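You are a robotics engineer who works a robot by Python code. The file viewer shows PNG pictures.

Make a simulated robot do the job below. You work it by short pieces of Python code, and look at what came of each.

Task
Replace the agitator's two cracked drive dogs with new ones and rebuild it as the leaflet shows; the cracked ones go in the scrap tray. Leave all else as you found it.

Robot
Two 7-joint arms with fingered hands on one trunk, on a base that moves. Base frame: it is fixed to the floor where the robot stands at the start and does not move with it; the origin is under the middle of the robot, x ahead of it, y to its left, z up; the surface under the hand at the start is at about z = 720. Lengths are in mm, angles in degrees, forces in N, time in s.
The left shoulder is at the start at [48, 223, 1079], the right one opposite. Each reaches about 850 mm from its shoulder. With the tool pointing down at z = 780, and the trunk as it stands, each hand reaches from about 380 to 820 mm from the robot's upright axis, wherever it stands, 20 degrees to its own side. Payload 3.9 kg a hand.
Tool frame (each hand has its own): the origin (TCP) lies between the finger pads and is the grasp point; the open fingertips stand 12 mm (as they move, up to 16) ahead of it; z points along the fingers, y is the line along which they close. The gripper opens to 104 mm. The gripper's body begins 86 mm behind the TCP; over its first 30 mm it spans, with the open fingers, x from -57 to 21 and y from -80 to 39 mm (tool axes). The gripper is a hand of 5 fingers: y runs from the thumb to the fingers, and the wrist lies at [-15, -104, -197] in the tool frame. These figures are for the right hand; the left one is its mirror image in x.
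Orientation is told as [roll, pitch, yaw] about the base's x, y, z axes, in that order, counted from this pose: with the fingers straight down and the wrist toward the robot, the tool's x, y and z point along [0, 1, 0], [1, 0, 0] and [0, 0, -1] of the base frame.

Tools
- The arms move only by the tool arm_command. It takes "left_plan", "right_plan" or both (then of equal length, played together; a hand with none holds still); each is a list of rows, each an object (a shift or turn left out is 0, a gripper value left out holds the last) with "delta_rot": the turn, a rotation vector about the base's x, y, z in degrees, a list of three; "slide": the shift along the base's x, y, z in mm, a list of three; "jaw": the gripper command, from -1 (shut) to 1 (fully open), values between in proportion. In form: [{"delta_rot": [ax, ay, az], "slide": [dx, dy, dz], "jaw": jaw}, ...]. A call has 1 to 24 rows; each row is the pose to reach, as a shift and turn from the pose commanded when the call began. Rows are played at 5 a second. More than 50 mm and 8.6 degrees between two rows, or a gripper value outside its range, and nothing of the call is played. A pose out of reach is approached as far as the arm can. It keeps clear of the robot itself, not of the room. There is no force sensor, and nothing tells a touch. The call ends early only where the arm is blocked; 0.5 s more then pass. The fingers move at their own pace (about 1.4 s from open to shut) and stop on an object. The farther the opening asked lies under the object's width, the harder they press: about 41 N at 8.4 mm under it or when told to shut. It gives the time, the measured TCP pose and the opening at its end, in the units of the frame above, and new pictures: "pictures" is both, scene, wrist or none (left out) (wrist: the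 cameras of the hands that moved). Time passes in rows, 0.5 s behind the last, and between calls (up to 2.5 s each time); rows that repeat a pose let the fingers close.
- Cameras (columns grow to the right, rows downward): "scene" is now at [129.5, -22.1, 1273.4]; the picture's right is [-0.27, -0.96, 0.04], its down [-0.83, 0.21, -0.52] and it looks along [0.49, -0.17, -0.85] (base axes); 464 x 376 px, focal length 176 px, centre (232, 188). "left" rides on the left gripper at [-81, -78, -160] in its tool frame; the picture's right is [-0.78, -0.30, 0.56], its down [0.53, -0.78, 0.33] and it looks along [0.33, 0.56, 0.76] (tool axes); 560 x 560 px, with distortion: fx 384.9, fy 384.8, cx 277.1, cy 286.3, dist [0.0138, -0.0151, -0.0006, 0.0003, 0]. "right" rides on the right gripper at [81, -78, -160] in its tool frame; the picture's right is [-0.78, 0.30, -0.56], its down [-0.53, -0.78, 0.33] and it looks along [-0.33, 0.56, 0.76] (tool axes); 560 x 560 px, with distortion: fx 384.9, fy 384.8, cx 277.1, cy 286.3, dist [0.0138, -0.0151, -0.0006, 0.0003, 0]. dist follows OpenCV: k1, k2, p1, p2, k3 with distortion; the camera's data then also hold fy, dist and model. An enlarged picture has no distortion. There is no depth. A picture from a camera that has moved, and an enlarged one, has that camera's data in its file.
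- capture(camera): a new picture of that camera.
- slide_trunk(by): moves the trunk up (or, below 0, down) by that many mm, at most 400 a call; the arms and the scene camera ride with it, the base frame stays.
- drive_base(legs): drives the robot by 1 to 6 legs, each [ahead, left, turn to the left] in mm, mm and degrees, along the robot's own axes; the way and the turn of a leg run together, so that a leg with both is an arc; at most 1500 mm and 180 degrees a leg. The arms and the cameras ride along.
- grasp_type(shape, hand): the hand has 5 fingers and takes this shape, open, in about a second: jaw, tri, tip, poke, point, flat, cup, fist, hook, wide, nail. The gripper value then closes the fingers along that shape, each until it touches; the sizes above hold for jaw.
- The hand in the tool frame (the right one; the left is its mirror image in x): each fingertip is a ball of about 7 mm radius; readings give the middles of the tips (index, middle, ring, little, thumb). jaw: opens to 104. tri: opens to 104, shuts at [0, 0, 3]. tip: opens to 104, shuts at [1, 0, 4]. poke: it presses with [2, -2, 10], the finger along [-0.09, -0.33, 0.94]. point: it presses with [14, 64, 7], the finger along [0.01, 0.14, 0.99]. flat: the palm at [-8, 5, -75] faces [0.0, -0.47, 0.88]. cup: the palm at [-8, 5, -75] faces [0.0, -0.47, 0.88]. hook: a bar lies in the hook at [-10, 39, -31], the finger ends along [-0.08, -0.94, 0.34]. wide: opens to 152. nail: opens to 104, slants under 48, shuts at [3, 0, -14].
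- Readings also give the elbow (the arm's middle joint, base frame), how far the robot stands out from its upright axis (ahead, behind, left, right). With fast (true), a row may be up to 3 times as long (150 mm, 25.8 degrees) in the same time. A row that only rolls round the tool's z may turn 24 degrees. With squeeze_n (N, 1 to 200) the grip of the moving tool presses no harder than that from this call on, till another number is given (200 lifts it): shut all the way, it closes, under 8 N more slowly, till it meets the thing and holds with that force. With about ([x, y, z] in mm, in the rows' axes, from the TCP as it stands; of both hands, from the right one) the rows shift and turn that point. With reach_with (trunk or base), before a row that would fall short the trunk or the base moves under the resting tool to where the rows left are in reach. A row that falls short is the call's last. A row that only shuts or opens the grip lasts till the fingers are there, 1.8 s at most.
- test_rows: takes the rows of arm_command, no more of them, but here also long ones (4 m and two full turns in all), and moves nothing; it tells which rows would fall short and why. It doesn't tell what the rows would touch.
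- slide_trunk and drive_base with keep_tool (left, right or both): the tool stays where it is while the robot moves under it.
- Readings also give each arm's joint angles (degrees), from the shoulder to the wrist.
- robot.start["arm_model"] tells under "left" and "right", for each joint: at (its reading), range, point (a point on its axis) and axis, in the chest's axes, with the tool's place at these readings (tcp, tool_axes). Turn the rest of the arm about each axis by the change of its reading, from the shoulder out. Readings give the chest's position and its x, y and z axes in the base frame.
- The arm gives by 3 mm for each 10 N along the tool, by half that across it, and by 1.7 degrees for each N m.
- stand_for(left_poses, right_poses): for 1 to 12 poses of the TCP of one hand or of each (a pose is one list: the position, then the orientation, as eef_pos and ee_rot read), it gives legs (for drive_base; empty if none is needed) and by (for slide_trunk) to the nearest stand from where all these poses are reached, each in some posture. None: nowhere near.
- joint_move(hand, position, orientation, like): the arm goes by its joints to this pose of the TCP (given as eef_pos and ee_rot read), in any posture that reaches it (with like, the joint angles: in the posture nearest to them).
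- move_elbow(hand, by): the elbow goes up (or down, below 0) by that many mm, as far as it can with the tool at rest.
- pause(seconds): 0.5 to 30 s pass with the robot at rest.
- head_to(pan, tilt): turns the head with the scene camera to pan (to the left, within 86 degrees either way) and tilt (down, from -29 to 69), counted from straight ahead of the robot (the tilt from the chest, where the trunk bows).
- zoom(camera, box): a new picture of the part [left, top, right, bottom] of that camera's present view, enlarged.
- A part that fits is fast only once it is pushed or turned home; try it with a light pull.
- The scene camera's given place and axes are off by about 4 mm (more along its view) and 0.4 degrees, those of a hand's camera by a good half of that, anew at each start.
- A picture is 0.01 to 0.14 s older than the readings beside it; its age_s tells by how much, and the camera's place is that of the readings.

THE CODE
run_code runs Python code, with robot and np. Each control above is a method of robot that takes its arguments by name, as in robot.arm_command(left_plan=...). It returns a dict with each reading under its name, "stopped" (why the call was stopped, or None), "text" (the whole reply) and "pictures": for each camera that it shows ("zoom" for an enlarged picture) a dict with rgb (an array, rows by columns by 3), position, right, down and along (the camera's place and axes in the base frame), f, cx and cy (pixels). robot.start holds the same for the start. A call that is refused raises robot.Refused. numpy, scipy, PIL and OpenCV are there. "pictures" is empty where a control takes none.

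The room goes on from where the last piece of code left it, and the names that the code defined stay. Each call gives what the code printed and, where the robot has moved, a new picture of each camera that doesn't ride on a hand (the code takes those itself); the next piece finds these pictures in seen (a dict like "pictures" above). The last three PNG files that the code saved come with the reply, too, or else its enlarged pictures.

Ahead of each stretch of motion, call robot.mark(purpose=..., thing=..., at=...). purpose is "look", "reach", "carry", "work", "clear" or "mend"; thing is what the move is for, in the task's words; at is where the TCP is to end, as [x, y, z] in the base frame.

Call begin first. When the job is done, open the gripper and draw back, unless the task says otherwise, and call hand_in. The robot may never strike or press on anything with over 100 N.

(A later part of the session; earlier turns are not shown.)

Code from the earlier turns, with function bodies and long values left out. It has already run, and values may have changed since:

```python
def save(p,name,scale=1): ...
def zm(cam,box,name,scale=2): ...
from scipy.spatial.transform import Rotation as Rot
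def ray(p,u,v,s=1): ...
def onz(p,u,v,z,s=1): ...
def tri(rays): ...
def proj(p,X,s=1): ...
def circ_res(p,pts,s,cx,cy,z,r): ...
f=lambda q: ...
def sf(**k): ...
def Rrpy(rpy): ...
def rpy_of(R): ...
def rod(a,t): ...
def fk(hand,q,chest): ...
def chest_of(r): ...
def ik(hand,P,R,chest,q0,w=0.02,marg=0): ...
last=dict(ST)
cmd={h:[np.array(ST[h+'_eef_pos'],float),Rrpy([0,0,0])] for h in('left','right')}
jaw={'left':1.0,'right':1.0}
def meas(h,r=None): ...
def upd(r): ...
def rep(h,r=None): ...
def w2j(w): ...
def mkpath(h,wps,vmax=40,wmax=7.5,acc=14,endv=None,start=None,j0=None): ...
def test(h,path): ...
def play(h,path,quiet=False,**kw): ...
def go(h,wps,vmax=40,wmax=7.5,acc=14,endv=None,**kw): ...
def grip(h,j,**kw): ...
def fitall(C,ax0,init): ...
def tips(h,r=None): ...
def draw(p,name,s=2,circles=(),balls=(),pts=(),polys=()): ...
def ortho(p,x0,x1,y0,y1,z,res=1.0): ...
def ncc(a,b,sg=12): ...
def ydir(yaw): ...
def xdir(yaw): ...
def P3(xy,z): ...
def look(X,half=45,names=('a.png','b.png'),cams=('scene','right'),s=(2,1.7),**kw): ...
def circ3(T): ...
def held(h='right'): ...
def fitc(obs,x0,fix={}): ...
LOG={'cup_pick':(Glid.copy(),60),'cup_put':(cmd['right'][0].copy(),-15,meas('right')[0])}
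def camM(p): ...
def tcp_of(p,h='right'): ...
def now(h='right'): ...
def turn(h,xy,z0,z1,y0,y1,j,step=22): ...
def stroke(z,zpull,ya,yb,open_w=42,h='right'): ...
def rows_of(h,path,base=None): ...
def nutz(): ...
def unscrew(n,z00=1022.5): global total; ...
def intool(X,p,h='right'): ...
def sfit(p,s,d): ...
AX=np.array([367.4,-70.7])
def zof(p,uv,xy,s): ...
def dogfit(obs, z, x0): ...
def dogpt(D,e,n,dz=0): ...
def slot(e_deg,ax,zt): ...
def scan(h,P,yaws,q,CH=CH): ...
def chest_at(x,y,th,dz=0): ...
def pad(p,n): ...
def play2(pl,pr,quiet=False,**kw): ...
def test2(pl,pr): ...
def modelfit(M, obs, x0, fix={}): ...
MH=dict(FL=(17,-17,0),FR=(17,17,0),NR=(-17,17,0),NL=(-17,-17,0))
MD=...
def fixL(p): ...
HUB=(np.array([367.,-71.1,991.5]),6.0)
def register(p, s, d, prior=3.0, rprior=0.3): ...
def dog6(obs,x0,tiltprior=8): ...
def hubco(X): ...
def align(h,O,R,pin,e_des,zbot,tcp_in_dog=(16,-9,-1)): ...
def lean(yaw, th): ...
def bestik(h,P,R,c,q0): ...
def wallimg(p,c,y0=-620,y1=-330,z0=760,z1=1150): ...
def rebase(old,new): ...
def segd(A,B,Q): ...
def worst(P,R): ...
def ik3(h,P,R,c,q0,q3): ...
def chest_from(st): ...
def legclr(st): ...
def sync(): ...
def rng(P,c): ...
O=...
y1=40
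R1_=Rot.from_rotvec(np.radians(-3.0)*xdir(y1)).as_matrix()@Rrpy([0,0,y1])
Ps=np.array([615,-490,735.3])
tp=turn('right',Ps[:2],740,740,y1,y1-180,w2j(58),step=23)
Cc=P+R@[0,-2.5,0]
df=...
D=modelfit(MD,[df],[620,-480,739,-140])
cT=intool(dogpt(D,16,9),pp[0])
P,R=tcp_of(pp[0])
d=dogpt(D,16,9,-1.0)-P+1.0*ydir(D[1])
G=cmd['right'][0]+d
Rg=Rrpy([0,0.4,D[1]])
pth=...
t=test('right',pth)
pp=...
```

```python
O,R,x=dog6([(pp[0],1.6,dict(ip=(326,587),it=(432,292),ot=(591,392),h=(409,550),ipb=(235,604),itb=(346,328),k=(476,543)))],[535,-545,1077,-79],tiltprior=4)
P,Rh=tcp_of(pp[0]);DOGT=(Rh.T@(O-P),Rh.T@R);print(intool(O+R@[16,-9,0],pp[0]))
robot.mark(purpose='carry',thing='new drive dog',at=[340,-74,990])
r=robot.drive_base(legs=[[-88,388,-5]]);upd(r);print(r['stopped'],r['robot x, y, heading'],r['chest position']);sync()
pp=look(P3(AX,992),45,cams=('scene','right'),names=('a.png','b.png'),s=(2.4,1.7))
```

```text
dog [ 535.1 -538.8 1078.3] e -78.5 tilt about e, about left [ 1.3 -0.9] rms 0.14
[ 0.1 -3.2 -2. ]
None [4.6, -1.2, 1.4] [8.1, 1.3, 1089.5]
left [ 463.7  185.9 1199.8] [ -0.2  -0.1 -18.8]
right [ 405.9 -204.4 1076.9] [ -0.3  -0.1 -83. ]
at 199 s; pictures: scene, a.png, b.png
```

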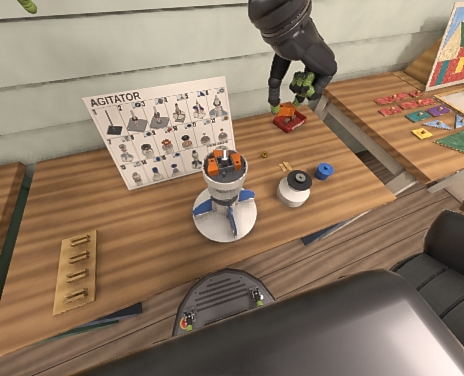

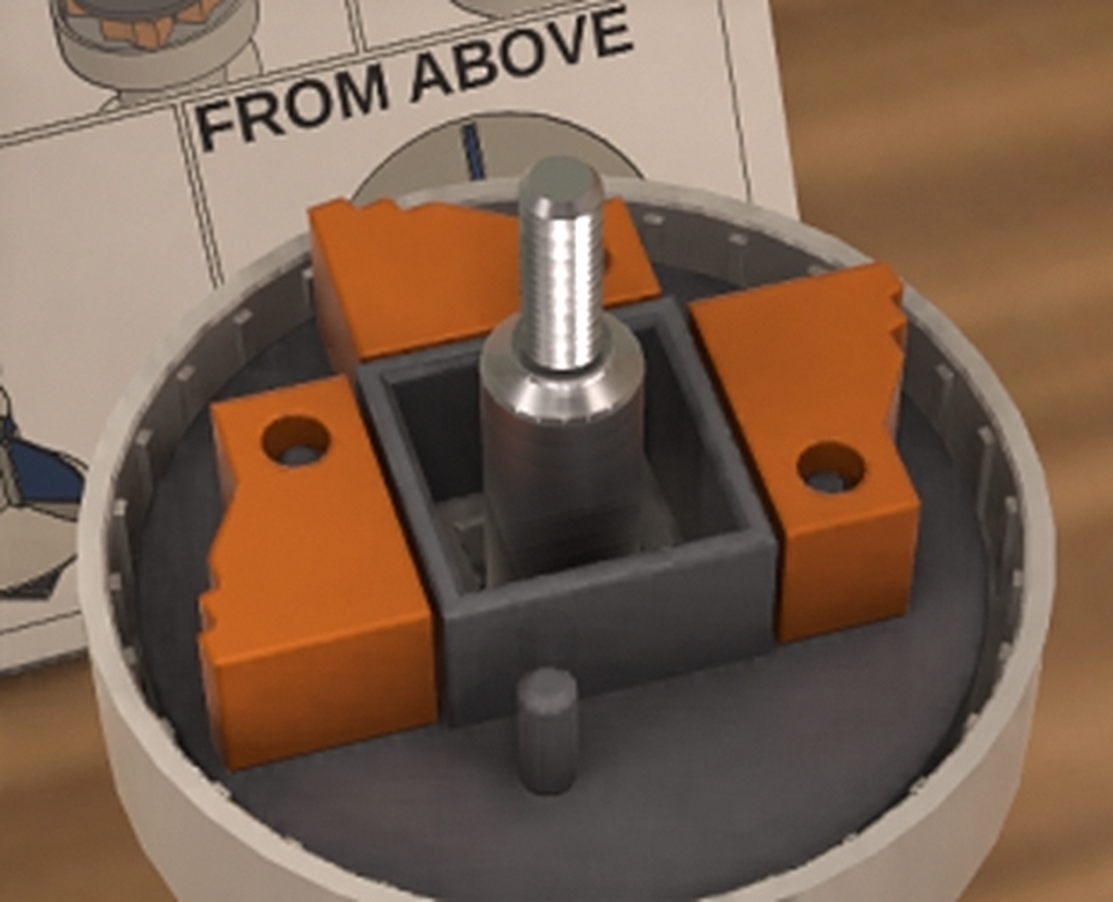

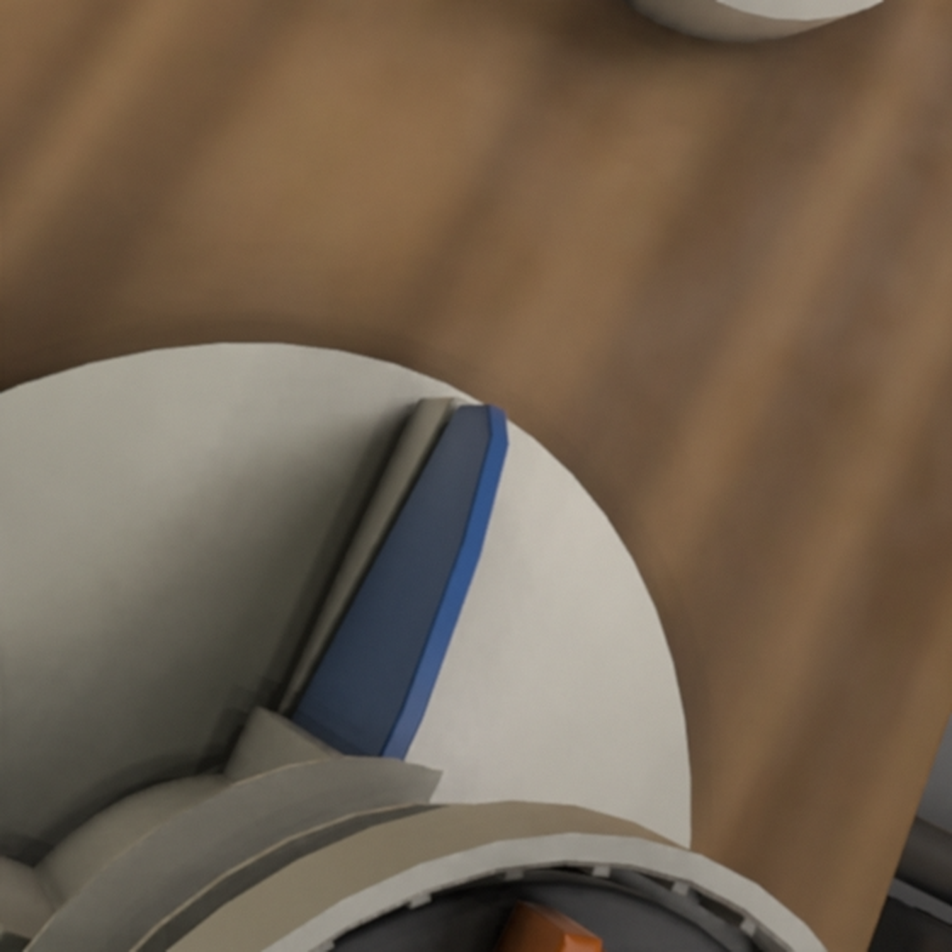

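```python
hs=(pp[0],2.4,dict(FL=(355,364),FR=(675,296),NR=(778,531),NL=(444,603),S=(560,179),pR=(830,480),pF=(547,682),pL=(297,456)))
H=modelfit(MH,[hs],[367,-71,992,6],fix=dict(z=992.5))
def handfor(pin,e_des,zbot):
    Rd=Rot.from_euler('z',e_des,degrees=True).as_matrix();Od=dogpt(HUB,pin[0],pin[1],zbot)-Rd@[7,-7,-17]
    Rh=Rd@DOGT[1].T;return Od-Rh@DOGT[0],Rh
Ph,Rh=handfor((-25.1,-9),-84.3,14);print(Ph,rpy_of(Rh))
pth=mkpath('right',[([350,-105,1065],Rh),(Ph+[-2,-2,22],),(Ph,)],endv=5);t=test('right',pth)
if 'every row' in t['text']:
    play('right',pth);now('right')
    pp=look([350,-72,1000],42,cams=('scene','right'),names=('a.png','b.png'),s=(2.4,2))
```

```text
[367.4 -71.2 992.5   3.8] rms 0.66
[ 340.1  -77.1 1020.5] [ -1.6   0.9 -84.9]
every row is in reach
right fingertips at the last pose, as now bent (base frame): [[343.0, -94.0, 1015.0], [333.0, -76.0, 1079.0], [317.0, -76.0, 1086.0], [305.0, -76.0, 1092.0], [339.0, -54.0, 1017.0]]
right t 201.5 stop None pos [ 339.2  -76.7 1017.4] rot [-1.7, 1.1, -85.2] err [-0.9  0.4 -3.1] w 25.4 q [147.2, 9.7, -113.3, 111.9, -50.5, 101.3, -11.9]
settled [ 340.   -77.5 1018.5] [ -1.5   1.1 -85. ] err [-0.1 -0.4 -2. ]
at 202 s; pictures: scene, a.png, b.png
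```

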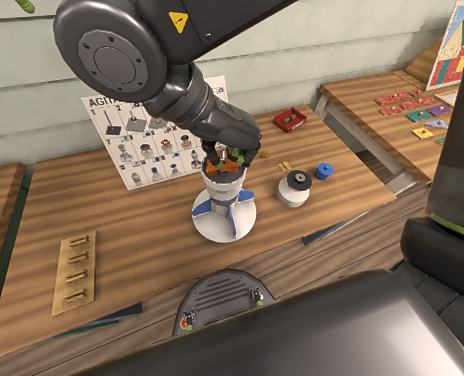

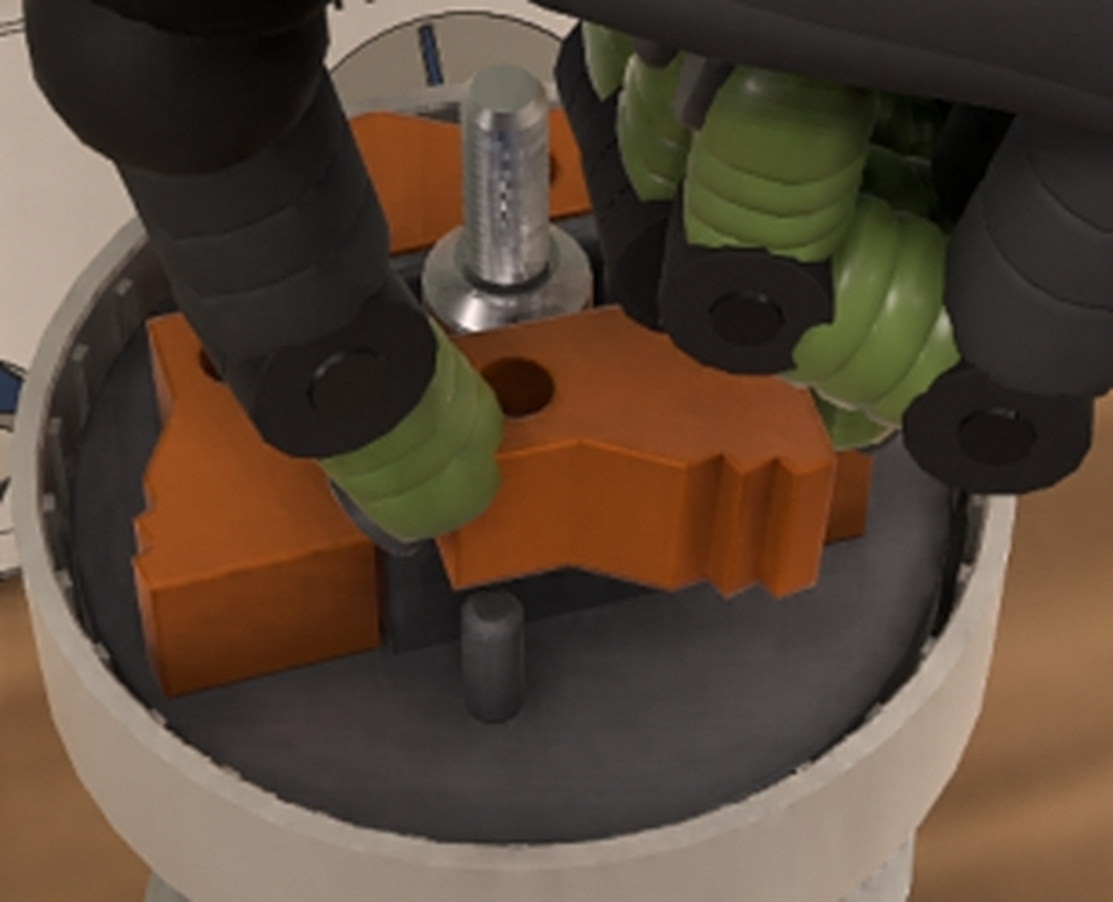

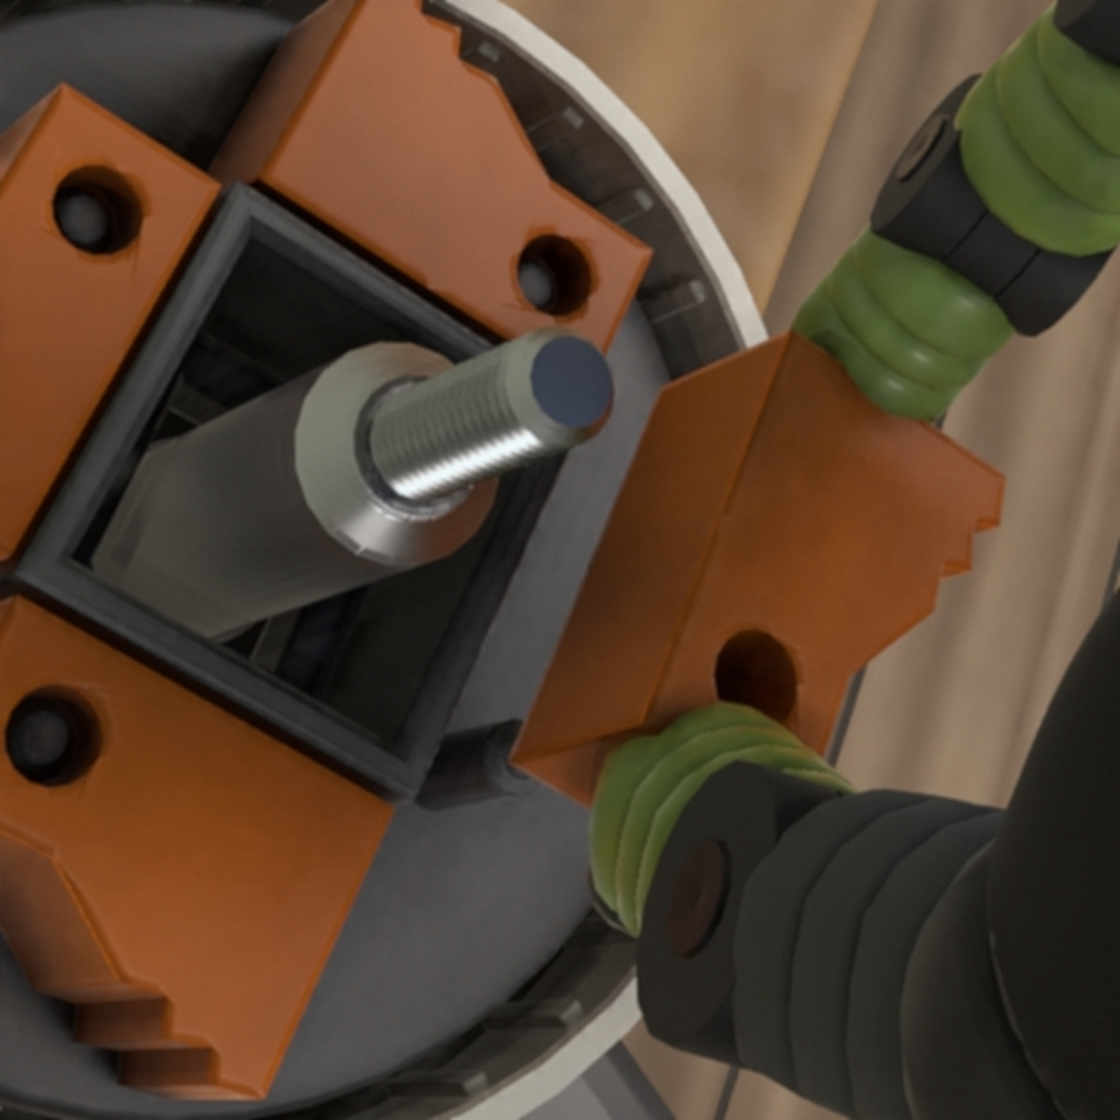

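```python
hr=(pp[1],2,dict(FR=(236,181),NL=(414,802),FL=(8,578),S=(571,382),pR=(537,284),pB=(82,215),pL=(42,737)))
modelfit(MH,[hr],[367,-71,992,4])
HUB=(np.array([367.,-71.1,991.5]),3.9)
c0_=register(*hs)
for k,uv in dict(Lit=(431,600),Lot=(218,668),Lop=(210,405)).items(): MH[k]=tuple(hubco(onz(c0_,*uv,991.5,2.4)));print(k,np.array(MH[k]))
cS=register(pp[0],2.4,dict(S=(505,88),pF=(492,606),Lit=(376,541),Lot=(152,589),Lop=(146,320)))
cR=register(*hr)
MD['kb']=(11,14,-17)
O,R,x=dog6([(cS,2.4,dict(it=(618,306),ot=(835,458),otb=(817,584),opb=(454,590),h=(514,387),k=(581,440),kb=(573,566))),(cR,2,dict(it=(793,330),ip=(641,724),ot=(1005,477),ipb=(510,763),itb=(662,387),h=(755,678)))],[348,-57,1020,-85])
for n,m in dict(holebot=(7,7,-17),holetop=(7,7,0),ipb=(0,0,-17),itb=(32,0,-17)).items(): print(n,hubco(O+R@[m[0],-m[1],m[2]]))
print('pin',hubco(tri([ray(c0_,547,682,2.4),ray(cR,524,745,2)])[0]))
```

```text
[366.7 -69.1 992.7   3.5] rms 0.19
cam corr [-3.3 -1.1  0.4] [0.23, -0.22, 0.12] res [0.18, 0.32, 0.74, 1.24, 0.41, 0.45, 0.63, 0.32]
Lit [-14.8 -17.9   0. ]
Lot [-17.  -39.7   0. ]
Lop [ 15.6 -32.5   0. ]
cam corr [-0.8 -1.1 -0.3] [-0.02, -0.04, 0.36] res [0.33, 0.11, 1.35, 0.79, 0.3]
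cam corr [-0.3 -2.1 -0.8] [0.1, -0.11, 0.24] res [0.1, 0.09, 0.26, 0.03, 0.19, 0.15, 0.23]
dog [ 347.3  -57.  1019.8] e -83.1 tilt about e, about left [-0.6  1.5] rms 3.38
holebot [-25.6  -8.5  11.2]
holetop [-25.3  -8.1  28.2]
ipb [-18.9 -15.9  11.3]
itb [-17.3  16.   10.5]
pin [-24.8  -8.5  -3.6]
at 202 s; pictures: none, as the robot has not moved
```

```python
oS=(cS,2.4,dict(ot=(835,458),otb=(817,584),opb=(454,590),h=(514,387),k=(581,440),kb=(573,566)))
oR=(cR,2,dict(it=(793,330),ip=(641,724),ot=(1005,477),ipb=(510,763),itb=(662,387),h=(755,678)))
O,R,x=dog6([oS,oR],[348,-57,1020,-85])
for n,m in dict(holebot=(7,7,-17),holetop=(7,7,0),ipb=(0,0,-17),itb=(32,0,-17)).items(): print(n,hubco(O+R@[m[0],-m[1],m[2]]))
def dogpoly(O,R):
    t=[(0,0),(32,0),(32,21.2),(19.5,19),(11,14),(0,14),(0,0)]
    return [[O+R@[e,-n,z] for e,n in t] for z in(0,-17)]
hubp=[dogpt(HUB,*MH[k]) for k in('FL','FR','NR','NL','FL')]
pins=[dogpt(HUB,*MH[k]) for k in('pR','pF','pL','pB','S')]
draw(cS,'a.png',2.4,polys=dogpoly(O,R)+[hubp],pts=pins);draw(cR,'b.png',2,polys=dogpoly(O,R)+[hubp],pts=pins)
draw(c0_,'c.png',2.4,polys=[hubp],pts=pins)
```

```text
dog [ 348.1  -58.8 1020. ] e -86.4 tilt about e, about left [-0.4  3.1] rms 0.26
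holebot [-25.1  -7.5  11.2]
holetop [-25.   -6.6  28.2]
ipb [-18.1 -14.5  11.5]
itb [-18.2  17.5   9.8]
at 202 s; pictures: a.png, b.png, c.png
```

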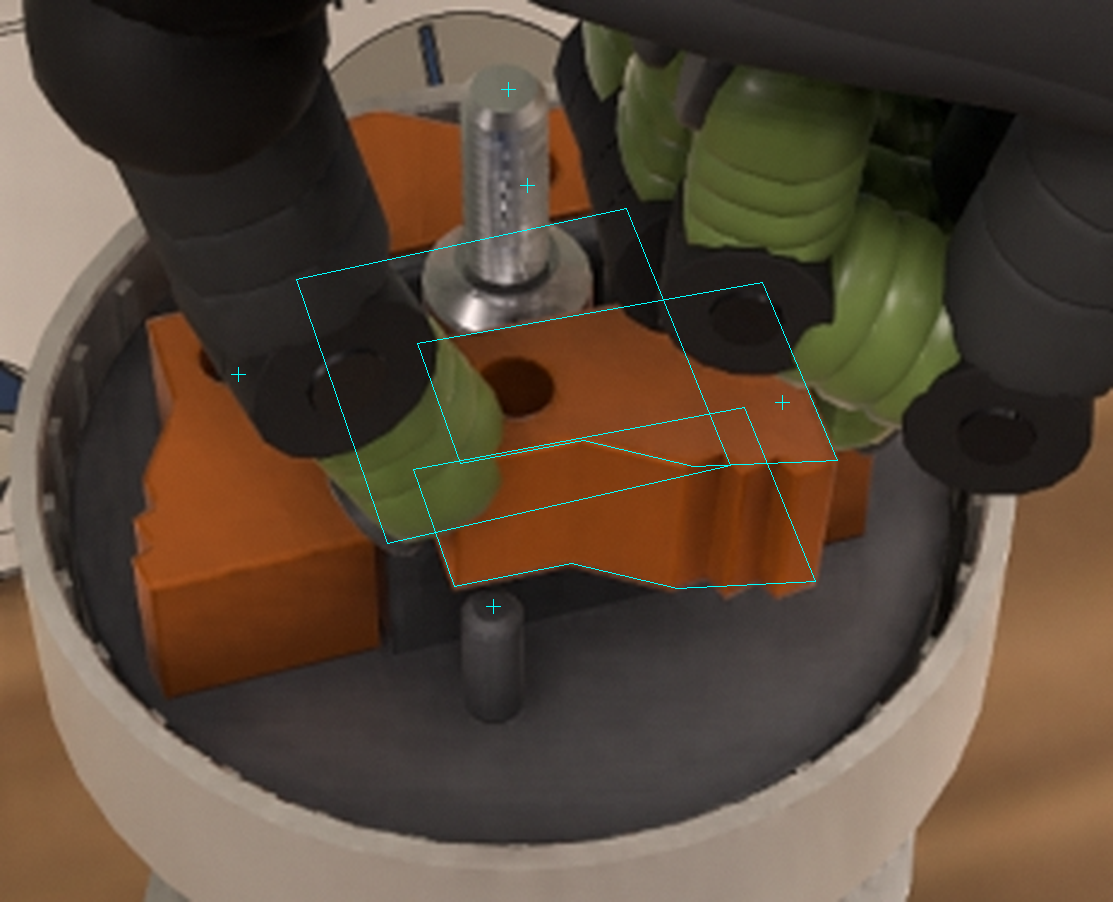

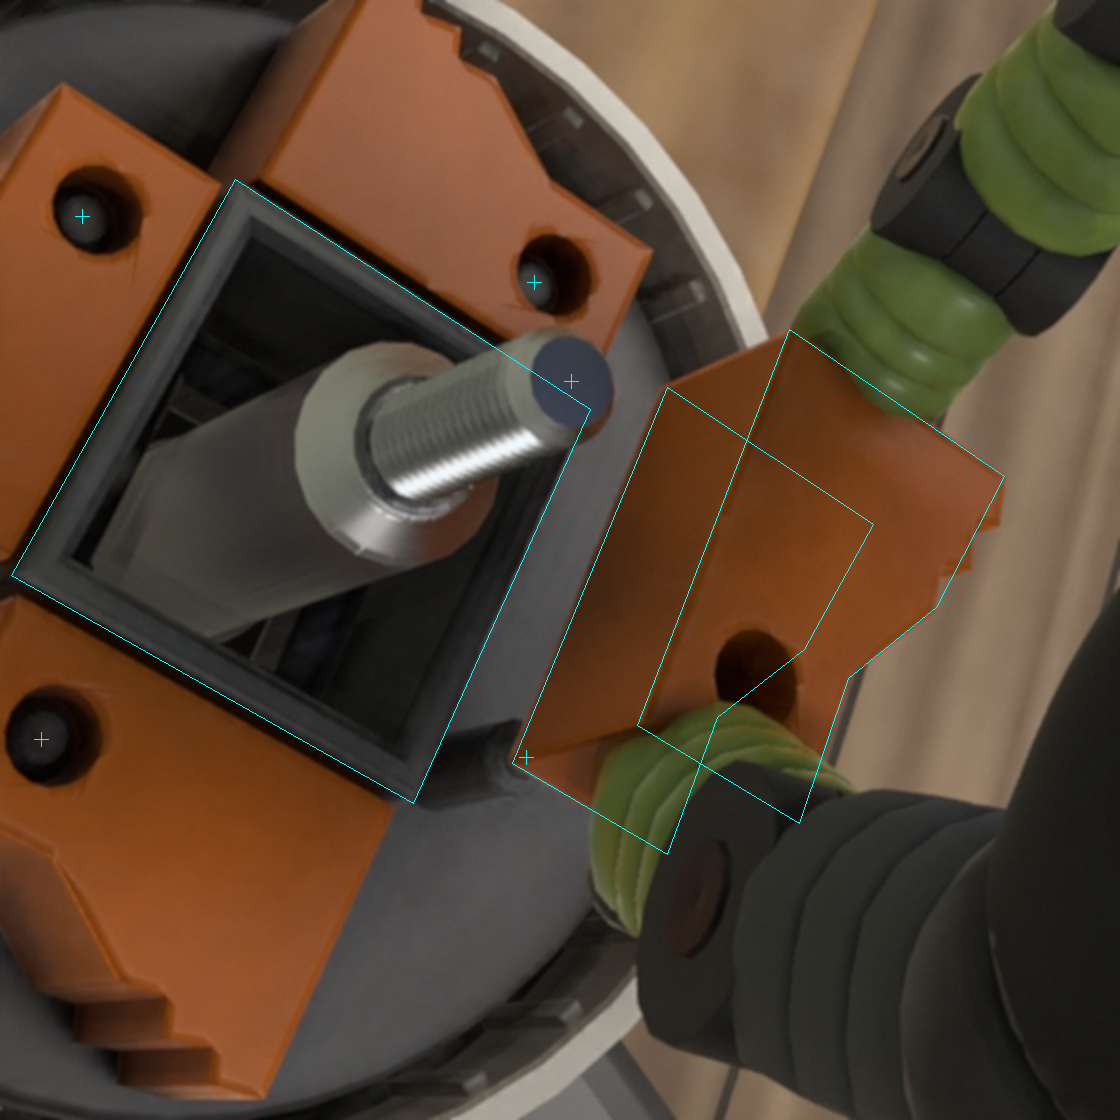

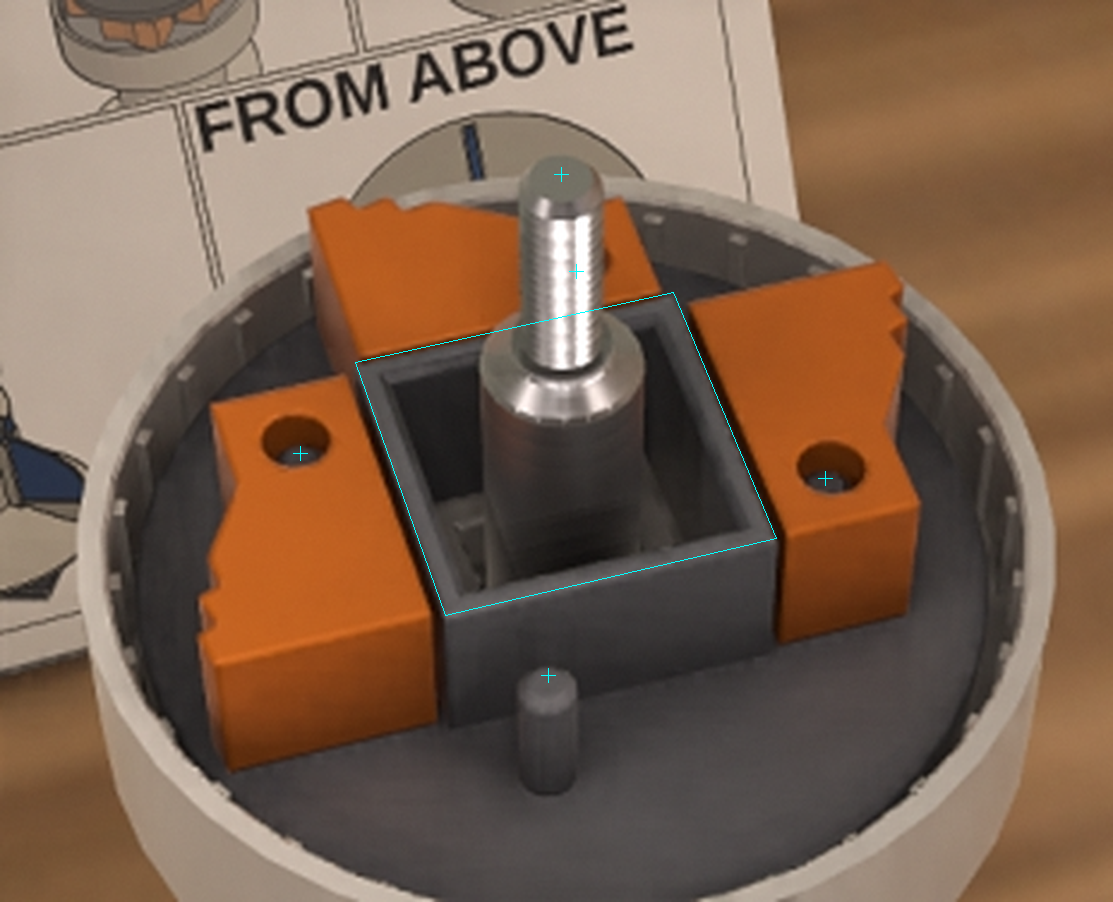

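```python
Pn,Rn=align('right',O,R,(-25.1,-8.8),-86.5,2.5,tcp_in_dog=(19,-9,-2));print(Pn-cmd['right'][0],rpy_of(Rn))
go('right',[(Pn,Rn)],acc=2.5);now('right')
pp=look([350,-72,995],42,cams=('scene','right'),names=('a.png','b.png'),s=(2.4,2))
```

```text
[-0.2  2.1 -8. ] [ -1.3  -2.2 -85. ]
right t 203.1 stop None pos [ 341.2  -73.4 1011.4] rot [-1.2, -2.1, -85.2] err [ 1.3  1.6 -1. ] w 25.3 q [146.5, 6.6, -114.2, 110.9, -50.9, 102.4, -10.9]
settled [ 342.7  -74.6 1011.7] [ -1.2  -2.1 -85. ] err [ 2.8  0.4 -0.7]
at 203 s; pictures: scene, a.png, b.png
```

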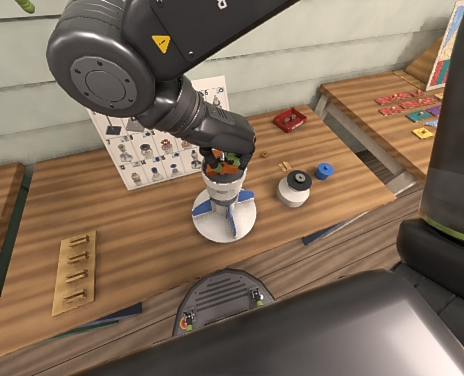

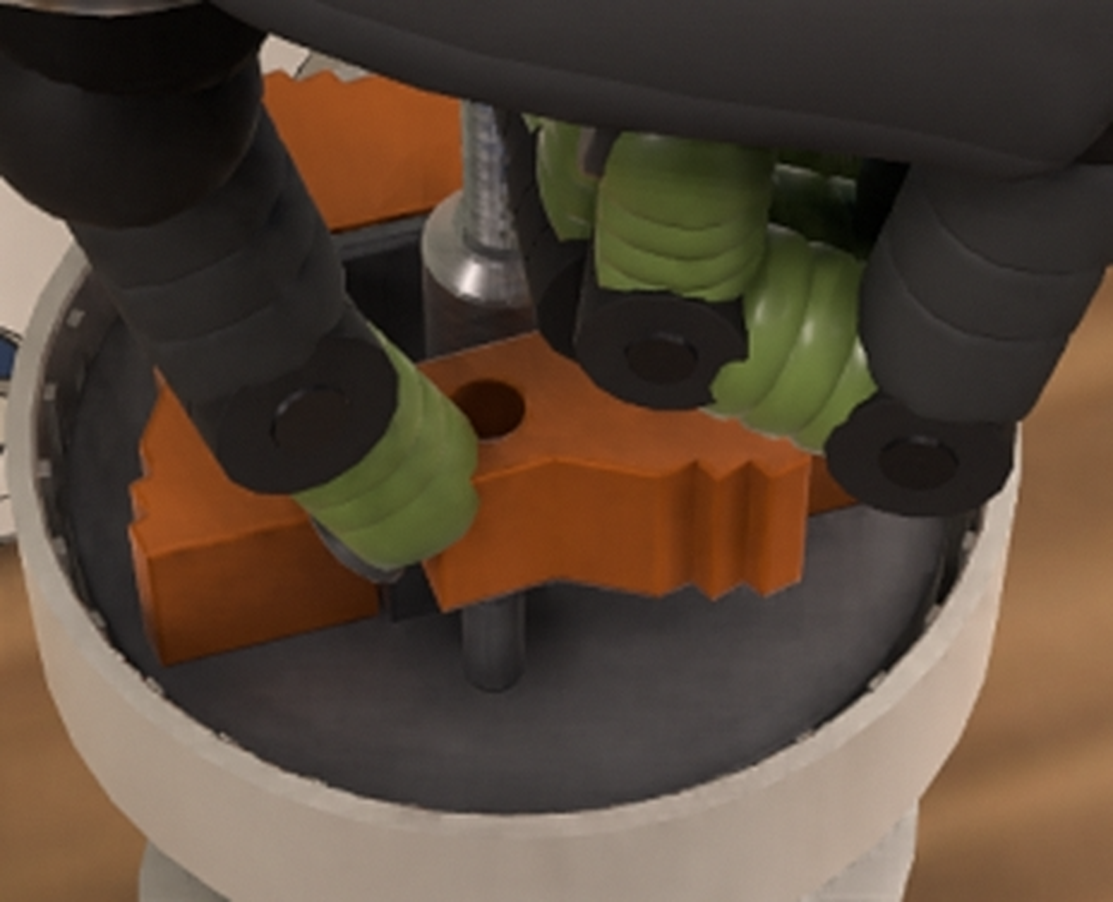

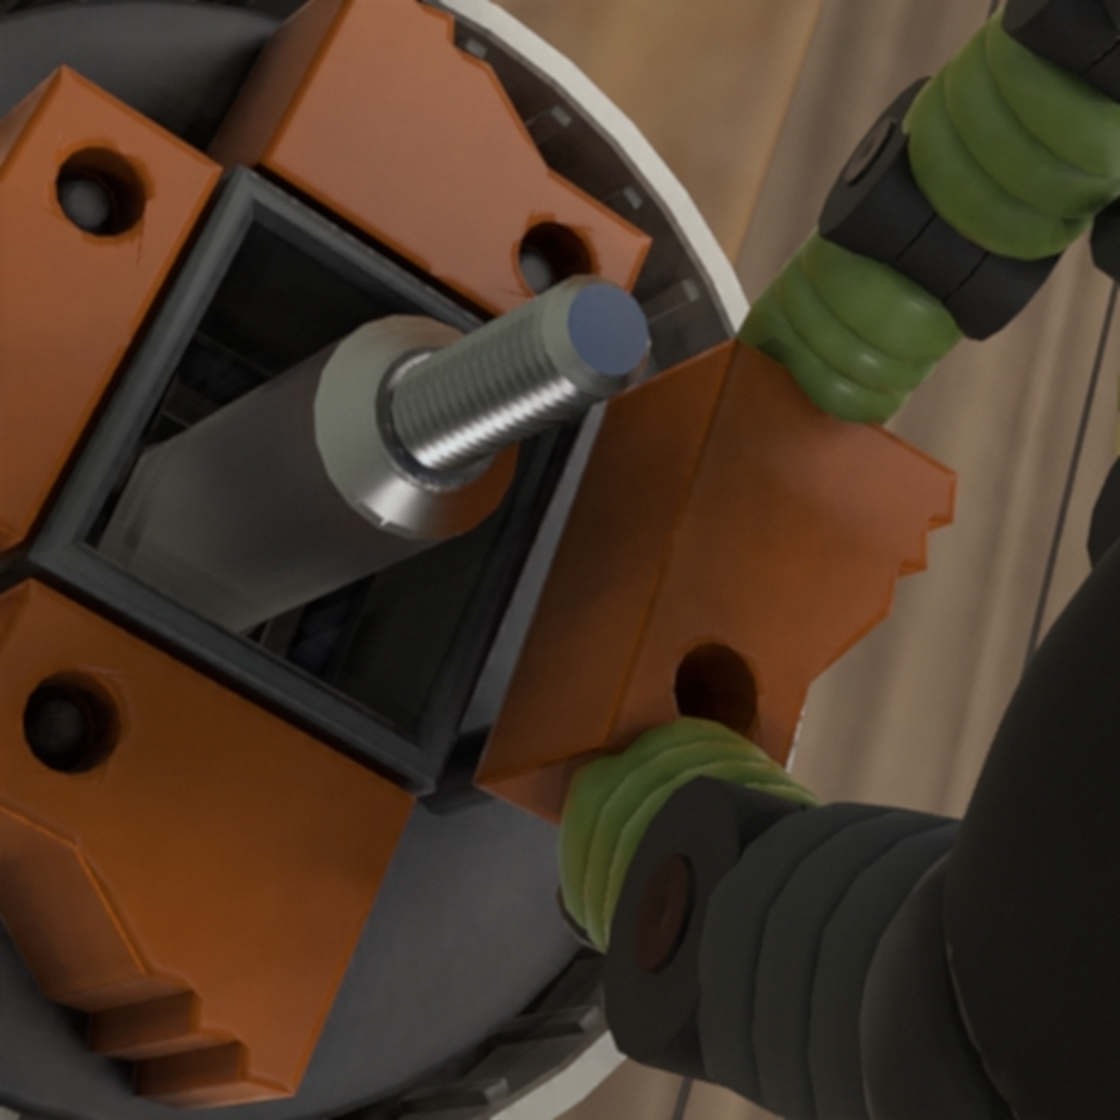

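```python
for k,uv in dict(Lotb=(171,696),Litb=(380,646),Pb=(493,722)).items(): MH[k]=tuple(hubco(onz(cS,*uv,974.5,2.4)))
MH['Lot']=tuple(hubco(onz(cS,152,589,991.5,2.4)))
cS2=register(pp[0],2.4,dict(Lot=(148,556),Lotb=(166,665),Litb=(380,614),Pb=(494,691)))
cR2=register(pp[1],2,dict(FR=(240,164),NL=(434,794),FL=(24,561),S=(607,327),pR=(537,269),pB=(85,202),pL=(57,723)))
O,R,x=dog6([(cS2,2.4,dict(ot=(811,457),otb=(801,580),opb=(444,612),h=(488,409),k=(557,459),kb=(556,581))),(cR2,2,dict(it=(737,340),ip=(606,750),ot=(956,472),ipb=(475,785),h=(715,692)))],[348,-57,1011,-86])
for n,m in dict(holebot=(7,7,-17),holetop=(7,7,0),ipb=(0,0,-17),itb=(32,0,-17)).items(): print(n,hubco(O+R@[m[0],-m[1],m[2]]))
Pn,Rn=align('right',O,R,(-25.1,-8.8),-86.5,2.5,tcp_in_dog=(19,-9,-2));print(Pn-cmd['right'][0],rpy_of(Rn))
```

```text
cam corr [ 0.6 -0.  -1.7] [-0.06, 0.01, 0.09] res [0.06, 0.11, 0.11, 0.05]
cam corr [-1.8 -2.1 -0.2] [0.06, -0.18, 0.24] res [0.16, 0.16, 0.26, 0.11, 0.14, 0.11, 0.35]
dog [ 347.8  -55.8 1012.4] e -83.7 tilt about e, about left [-0.8  0.2] rms 0.26
holebot [-25.1  -9.3   3.9]
holetop [-24.8  -9.2  20.9]
ipb [-18.4 -16.6   3.9]
itb [-17.   15.4   3.8]
[-0.8 -0.4 -1.4] [ -0.4  -2.4 -87.9]
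at 203 s; pictures: none, as the robot has not moved
```

```python
Pn,Rn=align('right',O,R,(-25.3,-8.9),-87.0,1.5,tcp_in_dog=(19,-9,-2))
go('right',[(Pn,Rn)],acc=2.5);now('right');print(last['right_fingertips'])
pp=look([350,-72,995],42,cams=('scene','right'),names=('a.png','b.png'),s=(2.4,2))
```

```text
right t 204.5 stop None pos [ 339.5  -75.3 1008.6] rot [-0.7, -2.2, -88.2] err [ 0.7  0.  -1.4] w 25.3 q [146.4, 6.4, -114.9, 110.6, -49.7, 102.0, -8.2]
settled [ 341.5  -75.3 1008.9] [ -0.7  -2.2 -88.1] err [ 2.7  0.  -1.1]
[[-0.3, 18.5, 4.3], [-8.7, -1.8, -59.0], [-25.4, -4.0, -65.6], [-37.1, -4.8, -70.7], [-1.5, -21.2, 2.2]]
at 204 s; pictures: scene, a.png, b.png
```

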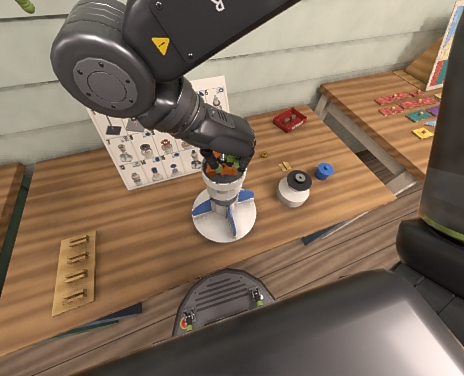

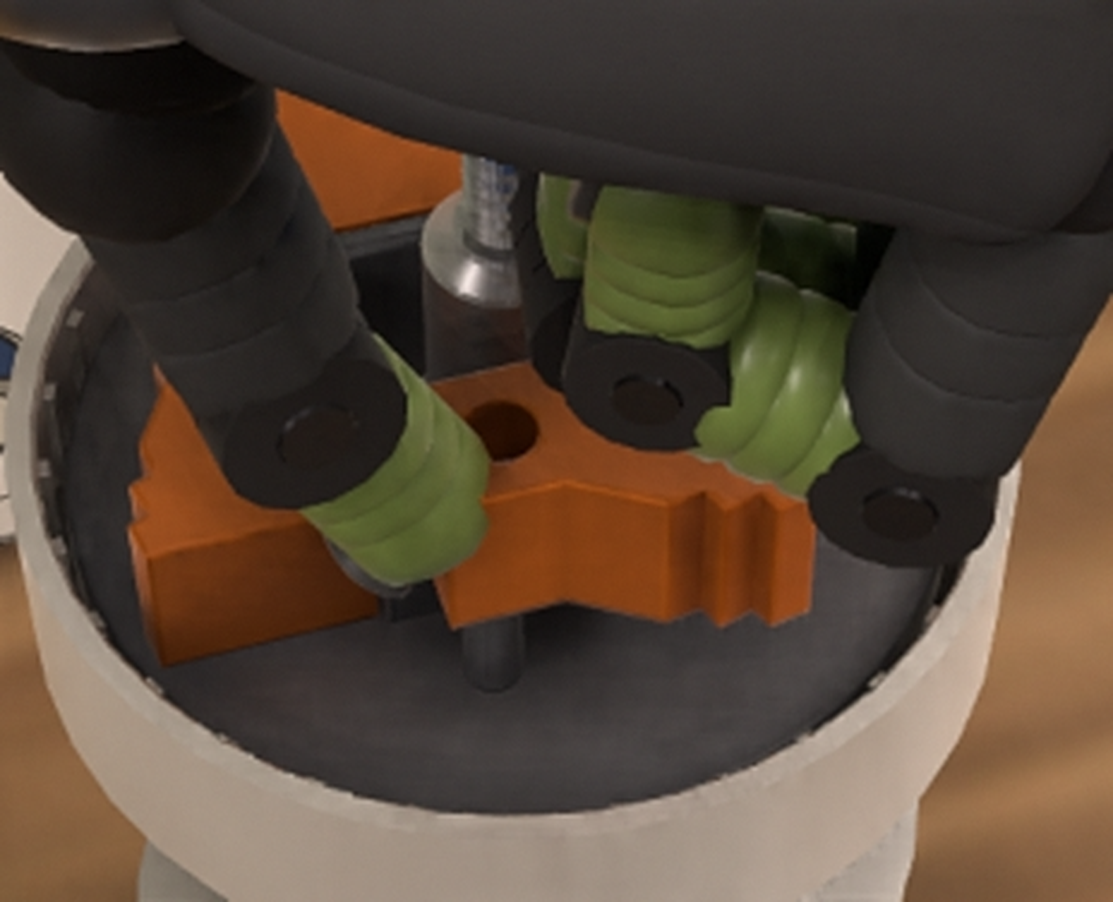

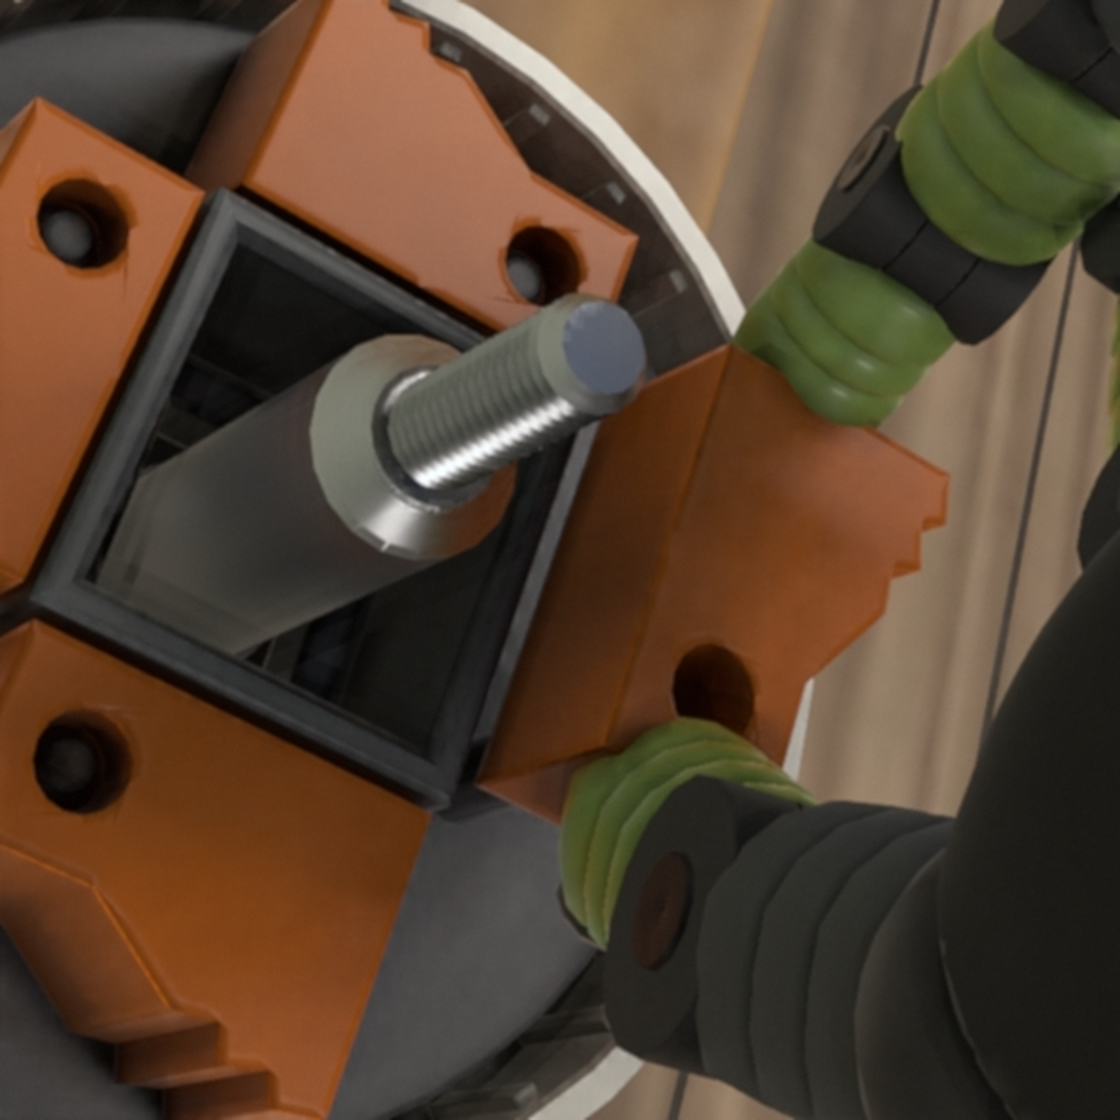

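```python
cS2=register(pp[0],2.4,dict(Lot=(148,556),Lotb=(166,665),Litb=(380,614),Pb=(494,691)))
cR2=register(pp[1],2,dict(FR=(223,186),NL=(448,809),FL=(28,603),S=(604,348),pR=(526,274),pB=(67,237),pL=(68,763)))
O,R,x=dog6([(cS2,2.4,dict(otb=(810,610),opb=(453,630),h=(502,430),k=(568,481),kb=(564,601))),(cR2,2,dict(it=(730,344),ip=(606,751),ot=(949,474),ipb=(477,786),h=(713,693)))],[348,-57,1009,-86])
for n,m in dict(holebot=(7,7,-17),holetop=(7,7,0),ipb=(0,0,-17),itb=(32,0,-17)).items(): print(n,hubco(O+R@[m[0],-m[1],m[2]]))
Pn,Rn=align('right',O,R,(-25.1,-8.9),x[3],-17,tcp_in_dog=(19,-9,-2));d=Pn-cmd['right'][0];print(d)
hb=hubco(O+R@[7,-7,-17]);it=hubco(O+R@[32,0,-17])
if np.hypot(hb[0]+25.1,hb[1]+8.9)<1.4 and it[0]<-17.6:
    P0_,R0_=cmd['right'][0].copy(),cmd['right'][1]
    play('right',[(P0_+[d[0]*a,d[1]*a,dz],R0_,-1) for a,dz in((0.3,-1.5),(0.7,-3.2),(1,-5),(1,-7.5),(1,-10.5),(1,-13))]);now('right')
    pp=look([350,-72,992],42,cams=('scene','right'),names=('a.png','b.png'),s=(2,1.7))
```

```text
cam corr [ 0.6 -0.  -1.6] [-0.05, 0.01, 0.09] res [0.06, 0.1, 0.11, 0.05]
cam corr [-1.2 -2.6 -0.1] [0.1, -0.13, 0.26] res [0.21, 0.12, 0.26, 0.09, 0.21, 0.27, 0.33]
dog [ 347.9  -57.3 1009.6] e -86.3 tilt about e, about left [-0.5  0.4] rms 0.26
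holebot [-25.3  -8.2   1.1]
holetop [-25.2  -8.1  18.1]
ipb [-18.3 -15.2   1.1]
itb [-18.4  16.8   0.9]
[  0.    0.8 -18.1]
right t 205.9 stop None pos [340.7 -74.4 996.4] rot [-0.7, -2.0, -88.3] err [ 1.9  0.1 -0.6] w 25.3 q [145.1, 5.7, -115.4, 111.3, -50.6, 100.5, -6.9]
settled [341.8 -75.2 995.9] [ -0.5  -2.1 -88.1] err [ 3.  -0.7 -1.1]
at 206 s; pictures: scene, a.png, b.png
```

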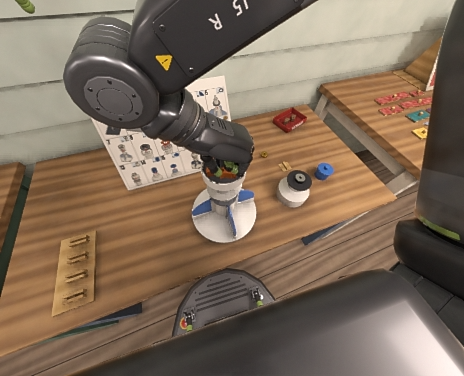

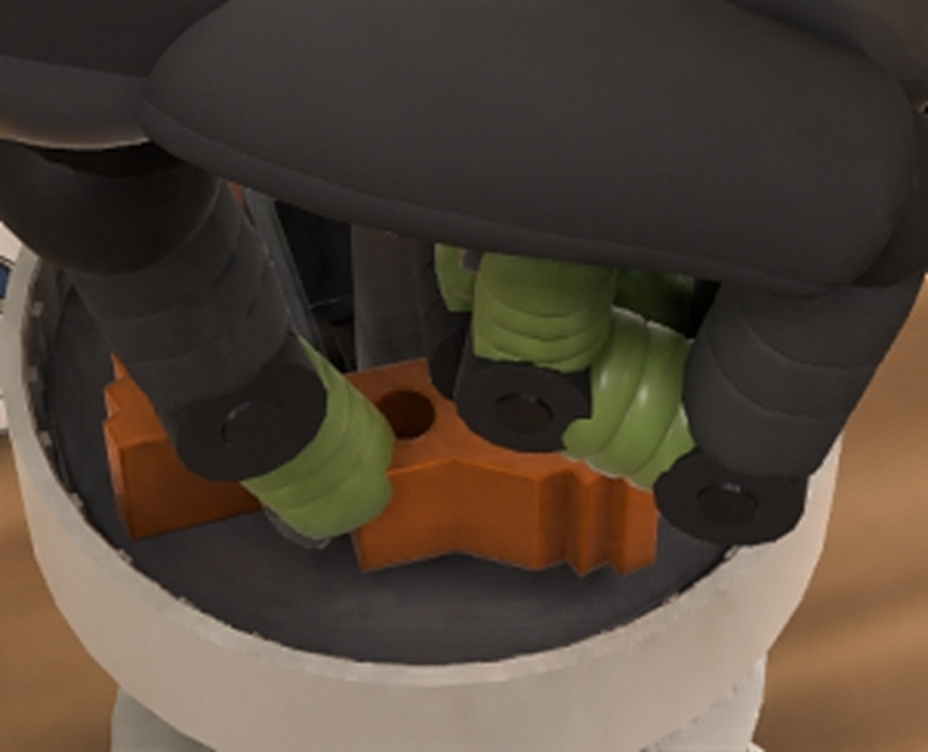

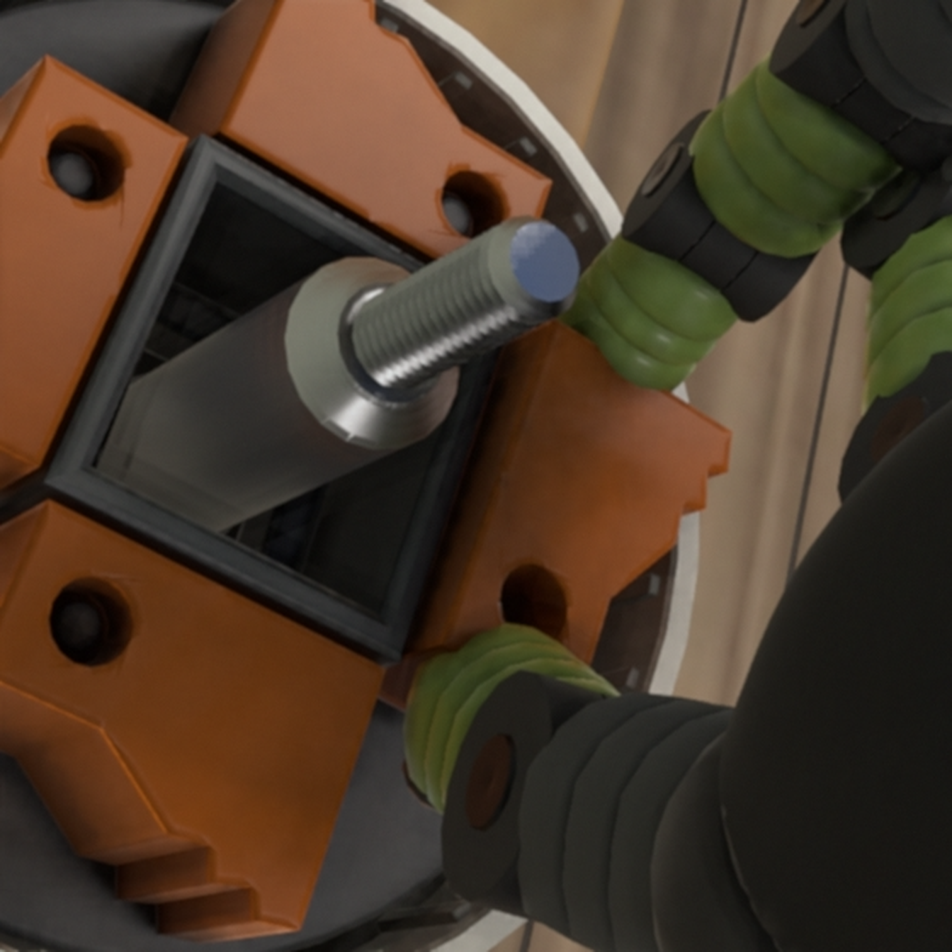

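```python
P1=cmd['right'][0].copy()
play('right',[(P1+[0,0,dz],R0_,-1) for dz in (-2.3,-4.3,-5.6)]);now('right')
robot.mark(purpose='clear',thing='new drive dog',at=list(P1+[0,0,55]))
grip('right',w2j(43),quiet=True)
P1=cmd['right'][0].copy()
Pc=LOG['c_put'][0]
pth=mkpath('right',[(P1+[-2,0,55],),([365,-190,1045],[0,0,-45],w2j(80)),([385,-310,930],[0,0,-3],1.0),(Pc+[0,0,45],[0,0,0])]);t=test('right',pth)
if 'every row' in t['text']:
    robot.mark(purpose='reach',thing='dog cover with the washer on it',at=list(Pc))
    play('right',pth)
    r=robot.grasp_type(shape='tri',hand='right');upd(r);jaw['right']=1.0;now('right')
    pD4=look(P3(AX,992),45,cams=('scene',),names=('a.png',),s=(2.4,))[0]
    pp=look([385,-325,812],65,cams=('right',),names=('b.png',),s=(1.7,))
```

```text
right t 207.0 stop None pos [340.8 -73.3 990.5] rot [-0.7, -2.0, -88.3] err [ 2.   1.2 -0.9] w 25.3 q [145.4, 5.3, -116.5, 111.8, -50.5, 99.1, -7.1]
settled [340.8 -76.5 990. ] [ -0.6  -2.  -88.2] err [ 2.  -1.9 -1.3]
every row is in reach
right fingertips at the last pose, as now bent (base frame): [[416.0, -324.0, 857.0], [384.0, -333.0, 909.0], [380.0, -349.0, 919.0], [379.0, -361.0, 925.0], [358.0, -324.0, 858.0]]
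right t 213.2 stop None pos [ 385.3 -321.6  860.8] rot [0.2, 0.2, -0.4] err [-1.4  2.6 -0.8] w 93.8 q [127.1, 92.5, -125.9, 140.0, -125.8, 64.8, -122.3]
settled [ 387.  -322.6  860.3] [ 0.2  0.2 -0.2] err [ 0.3  1.6 -1.3]
at 214 s; pictures: scene, a.png, b.png
```

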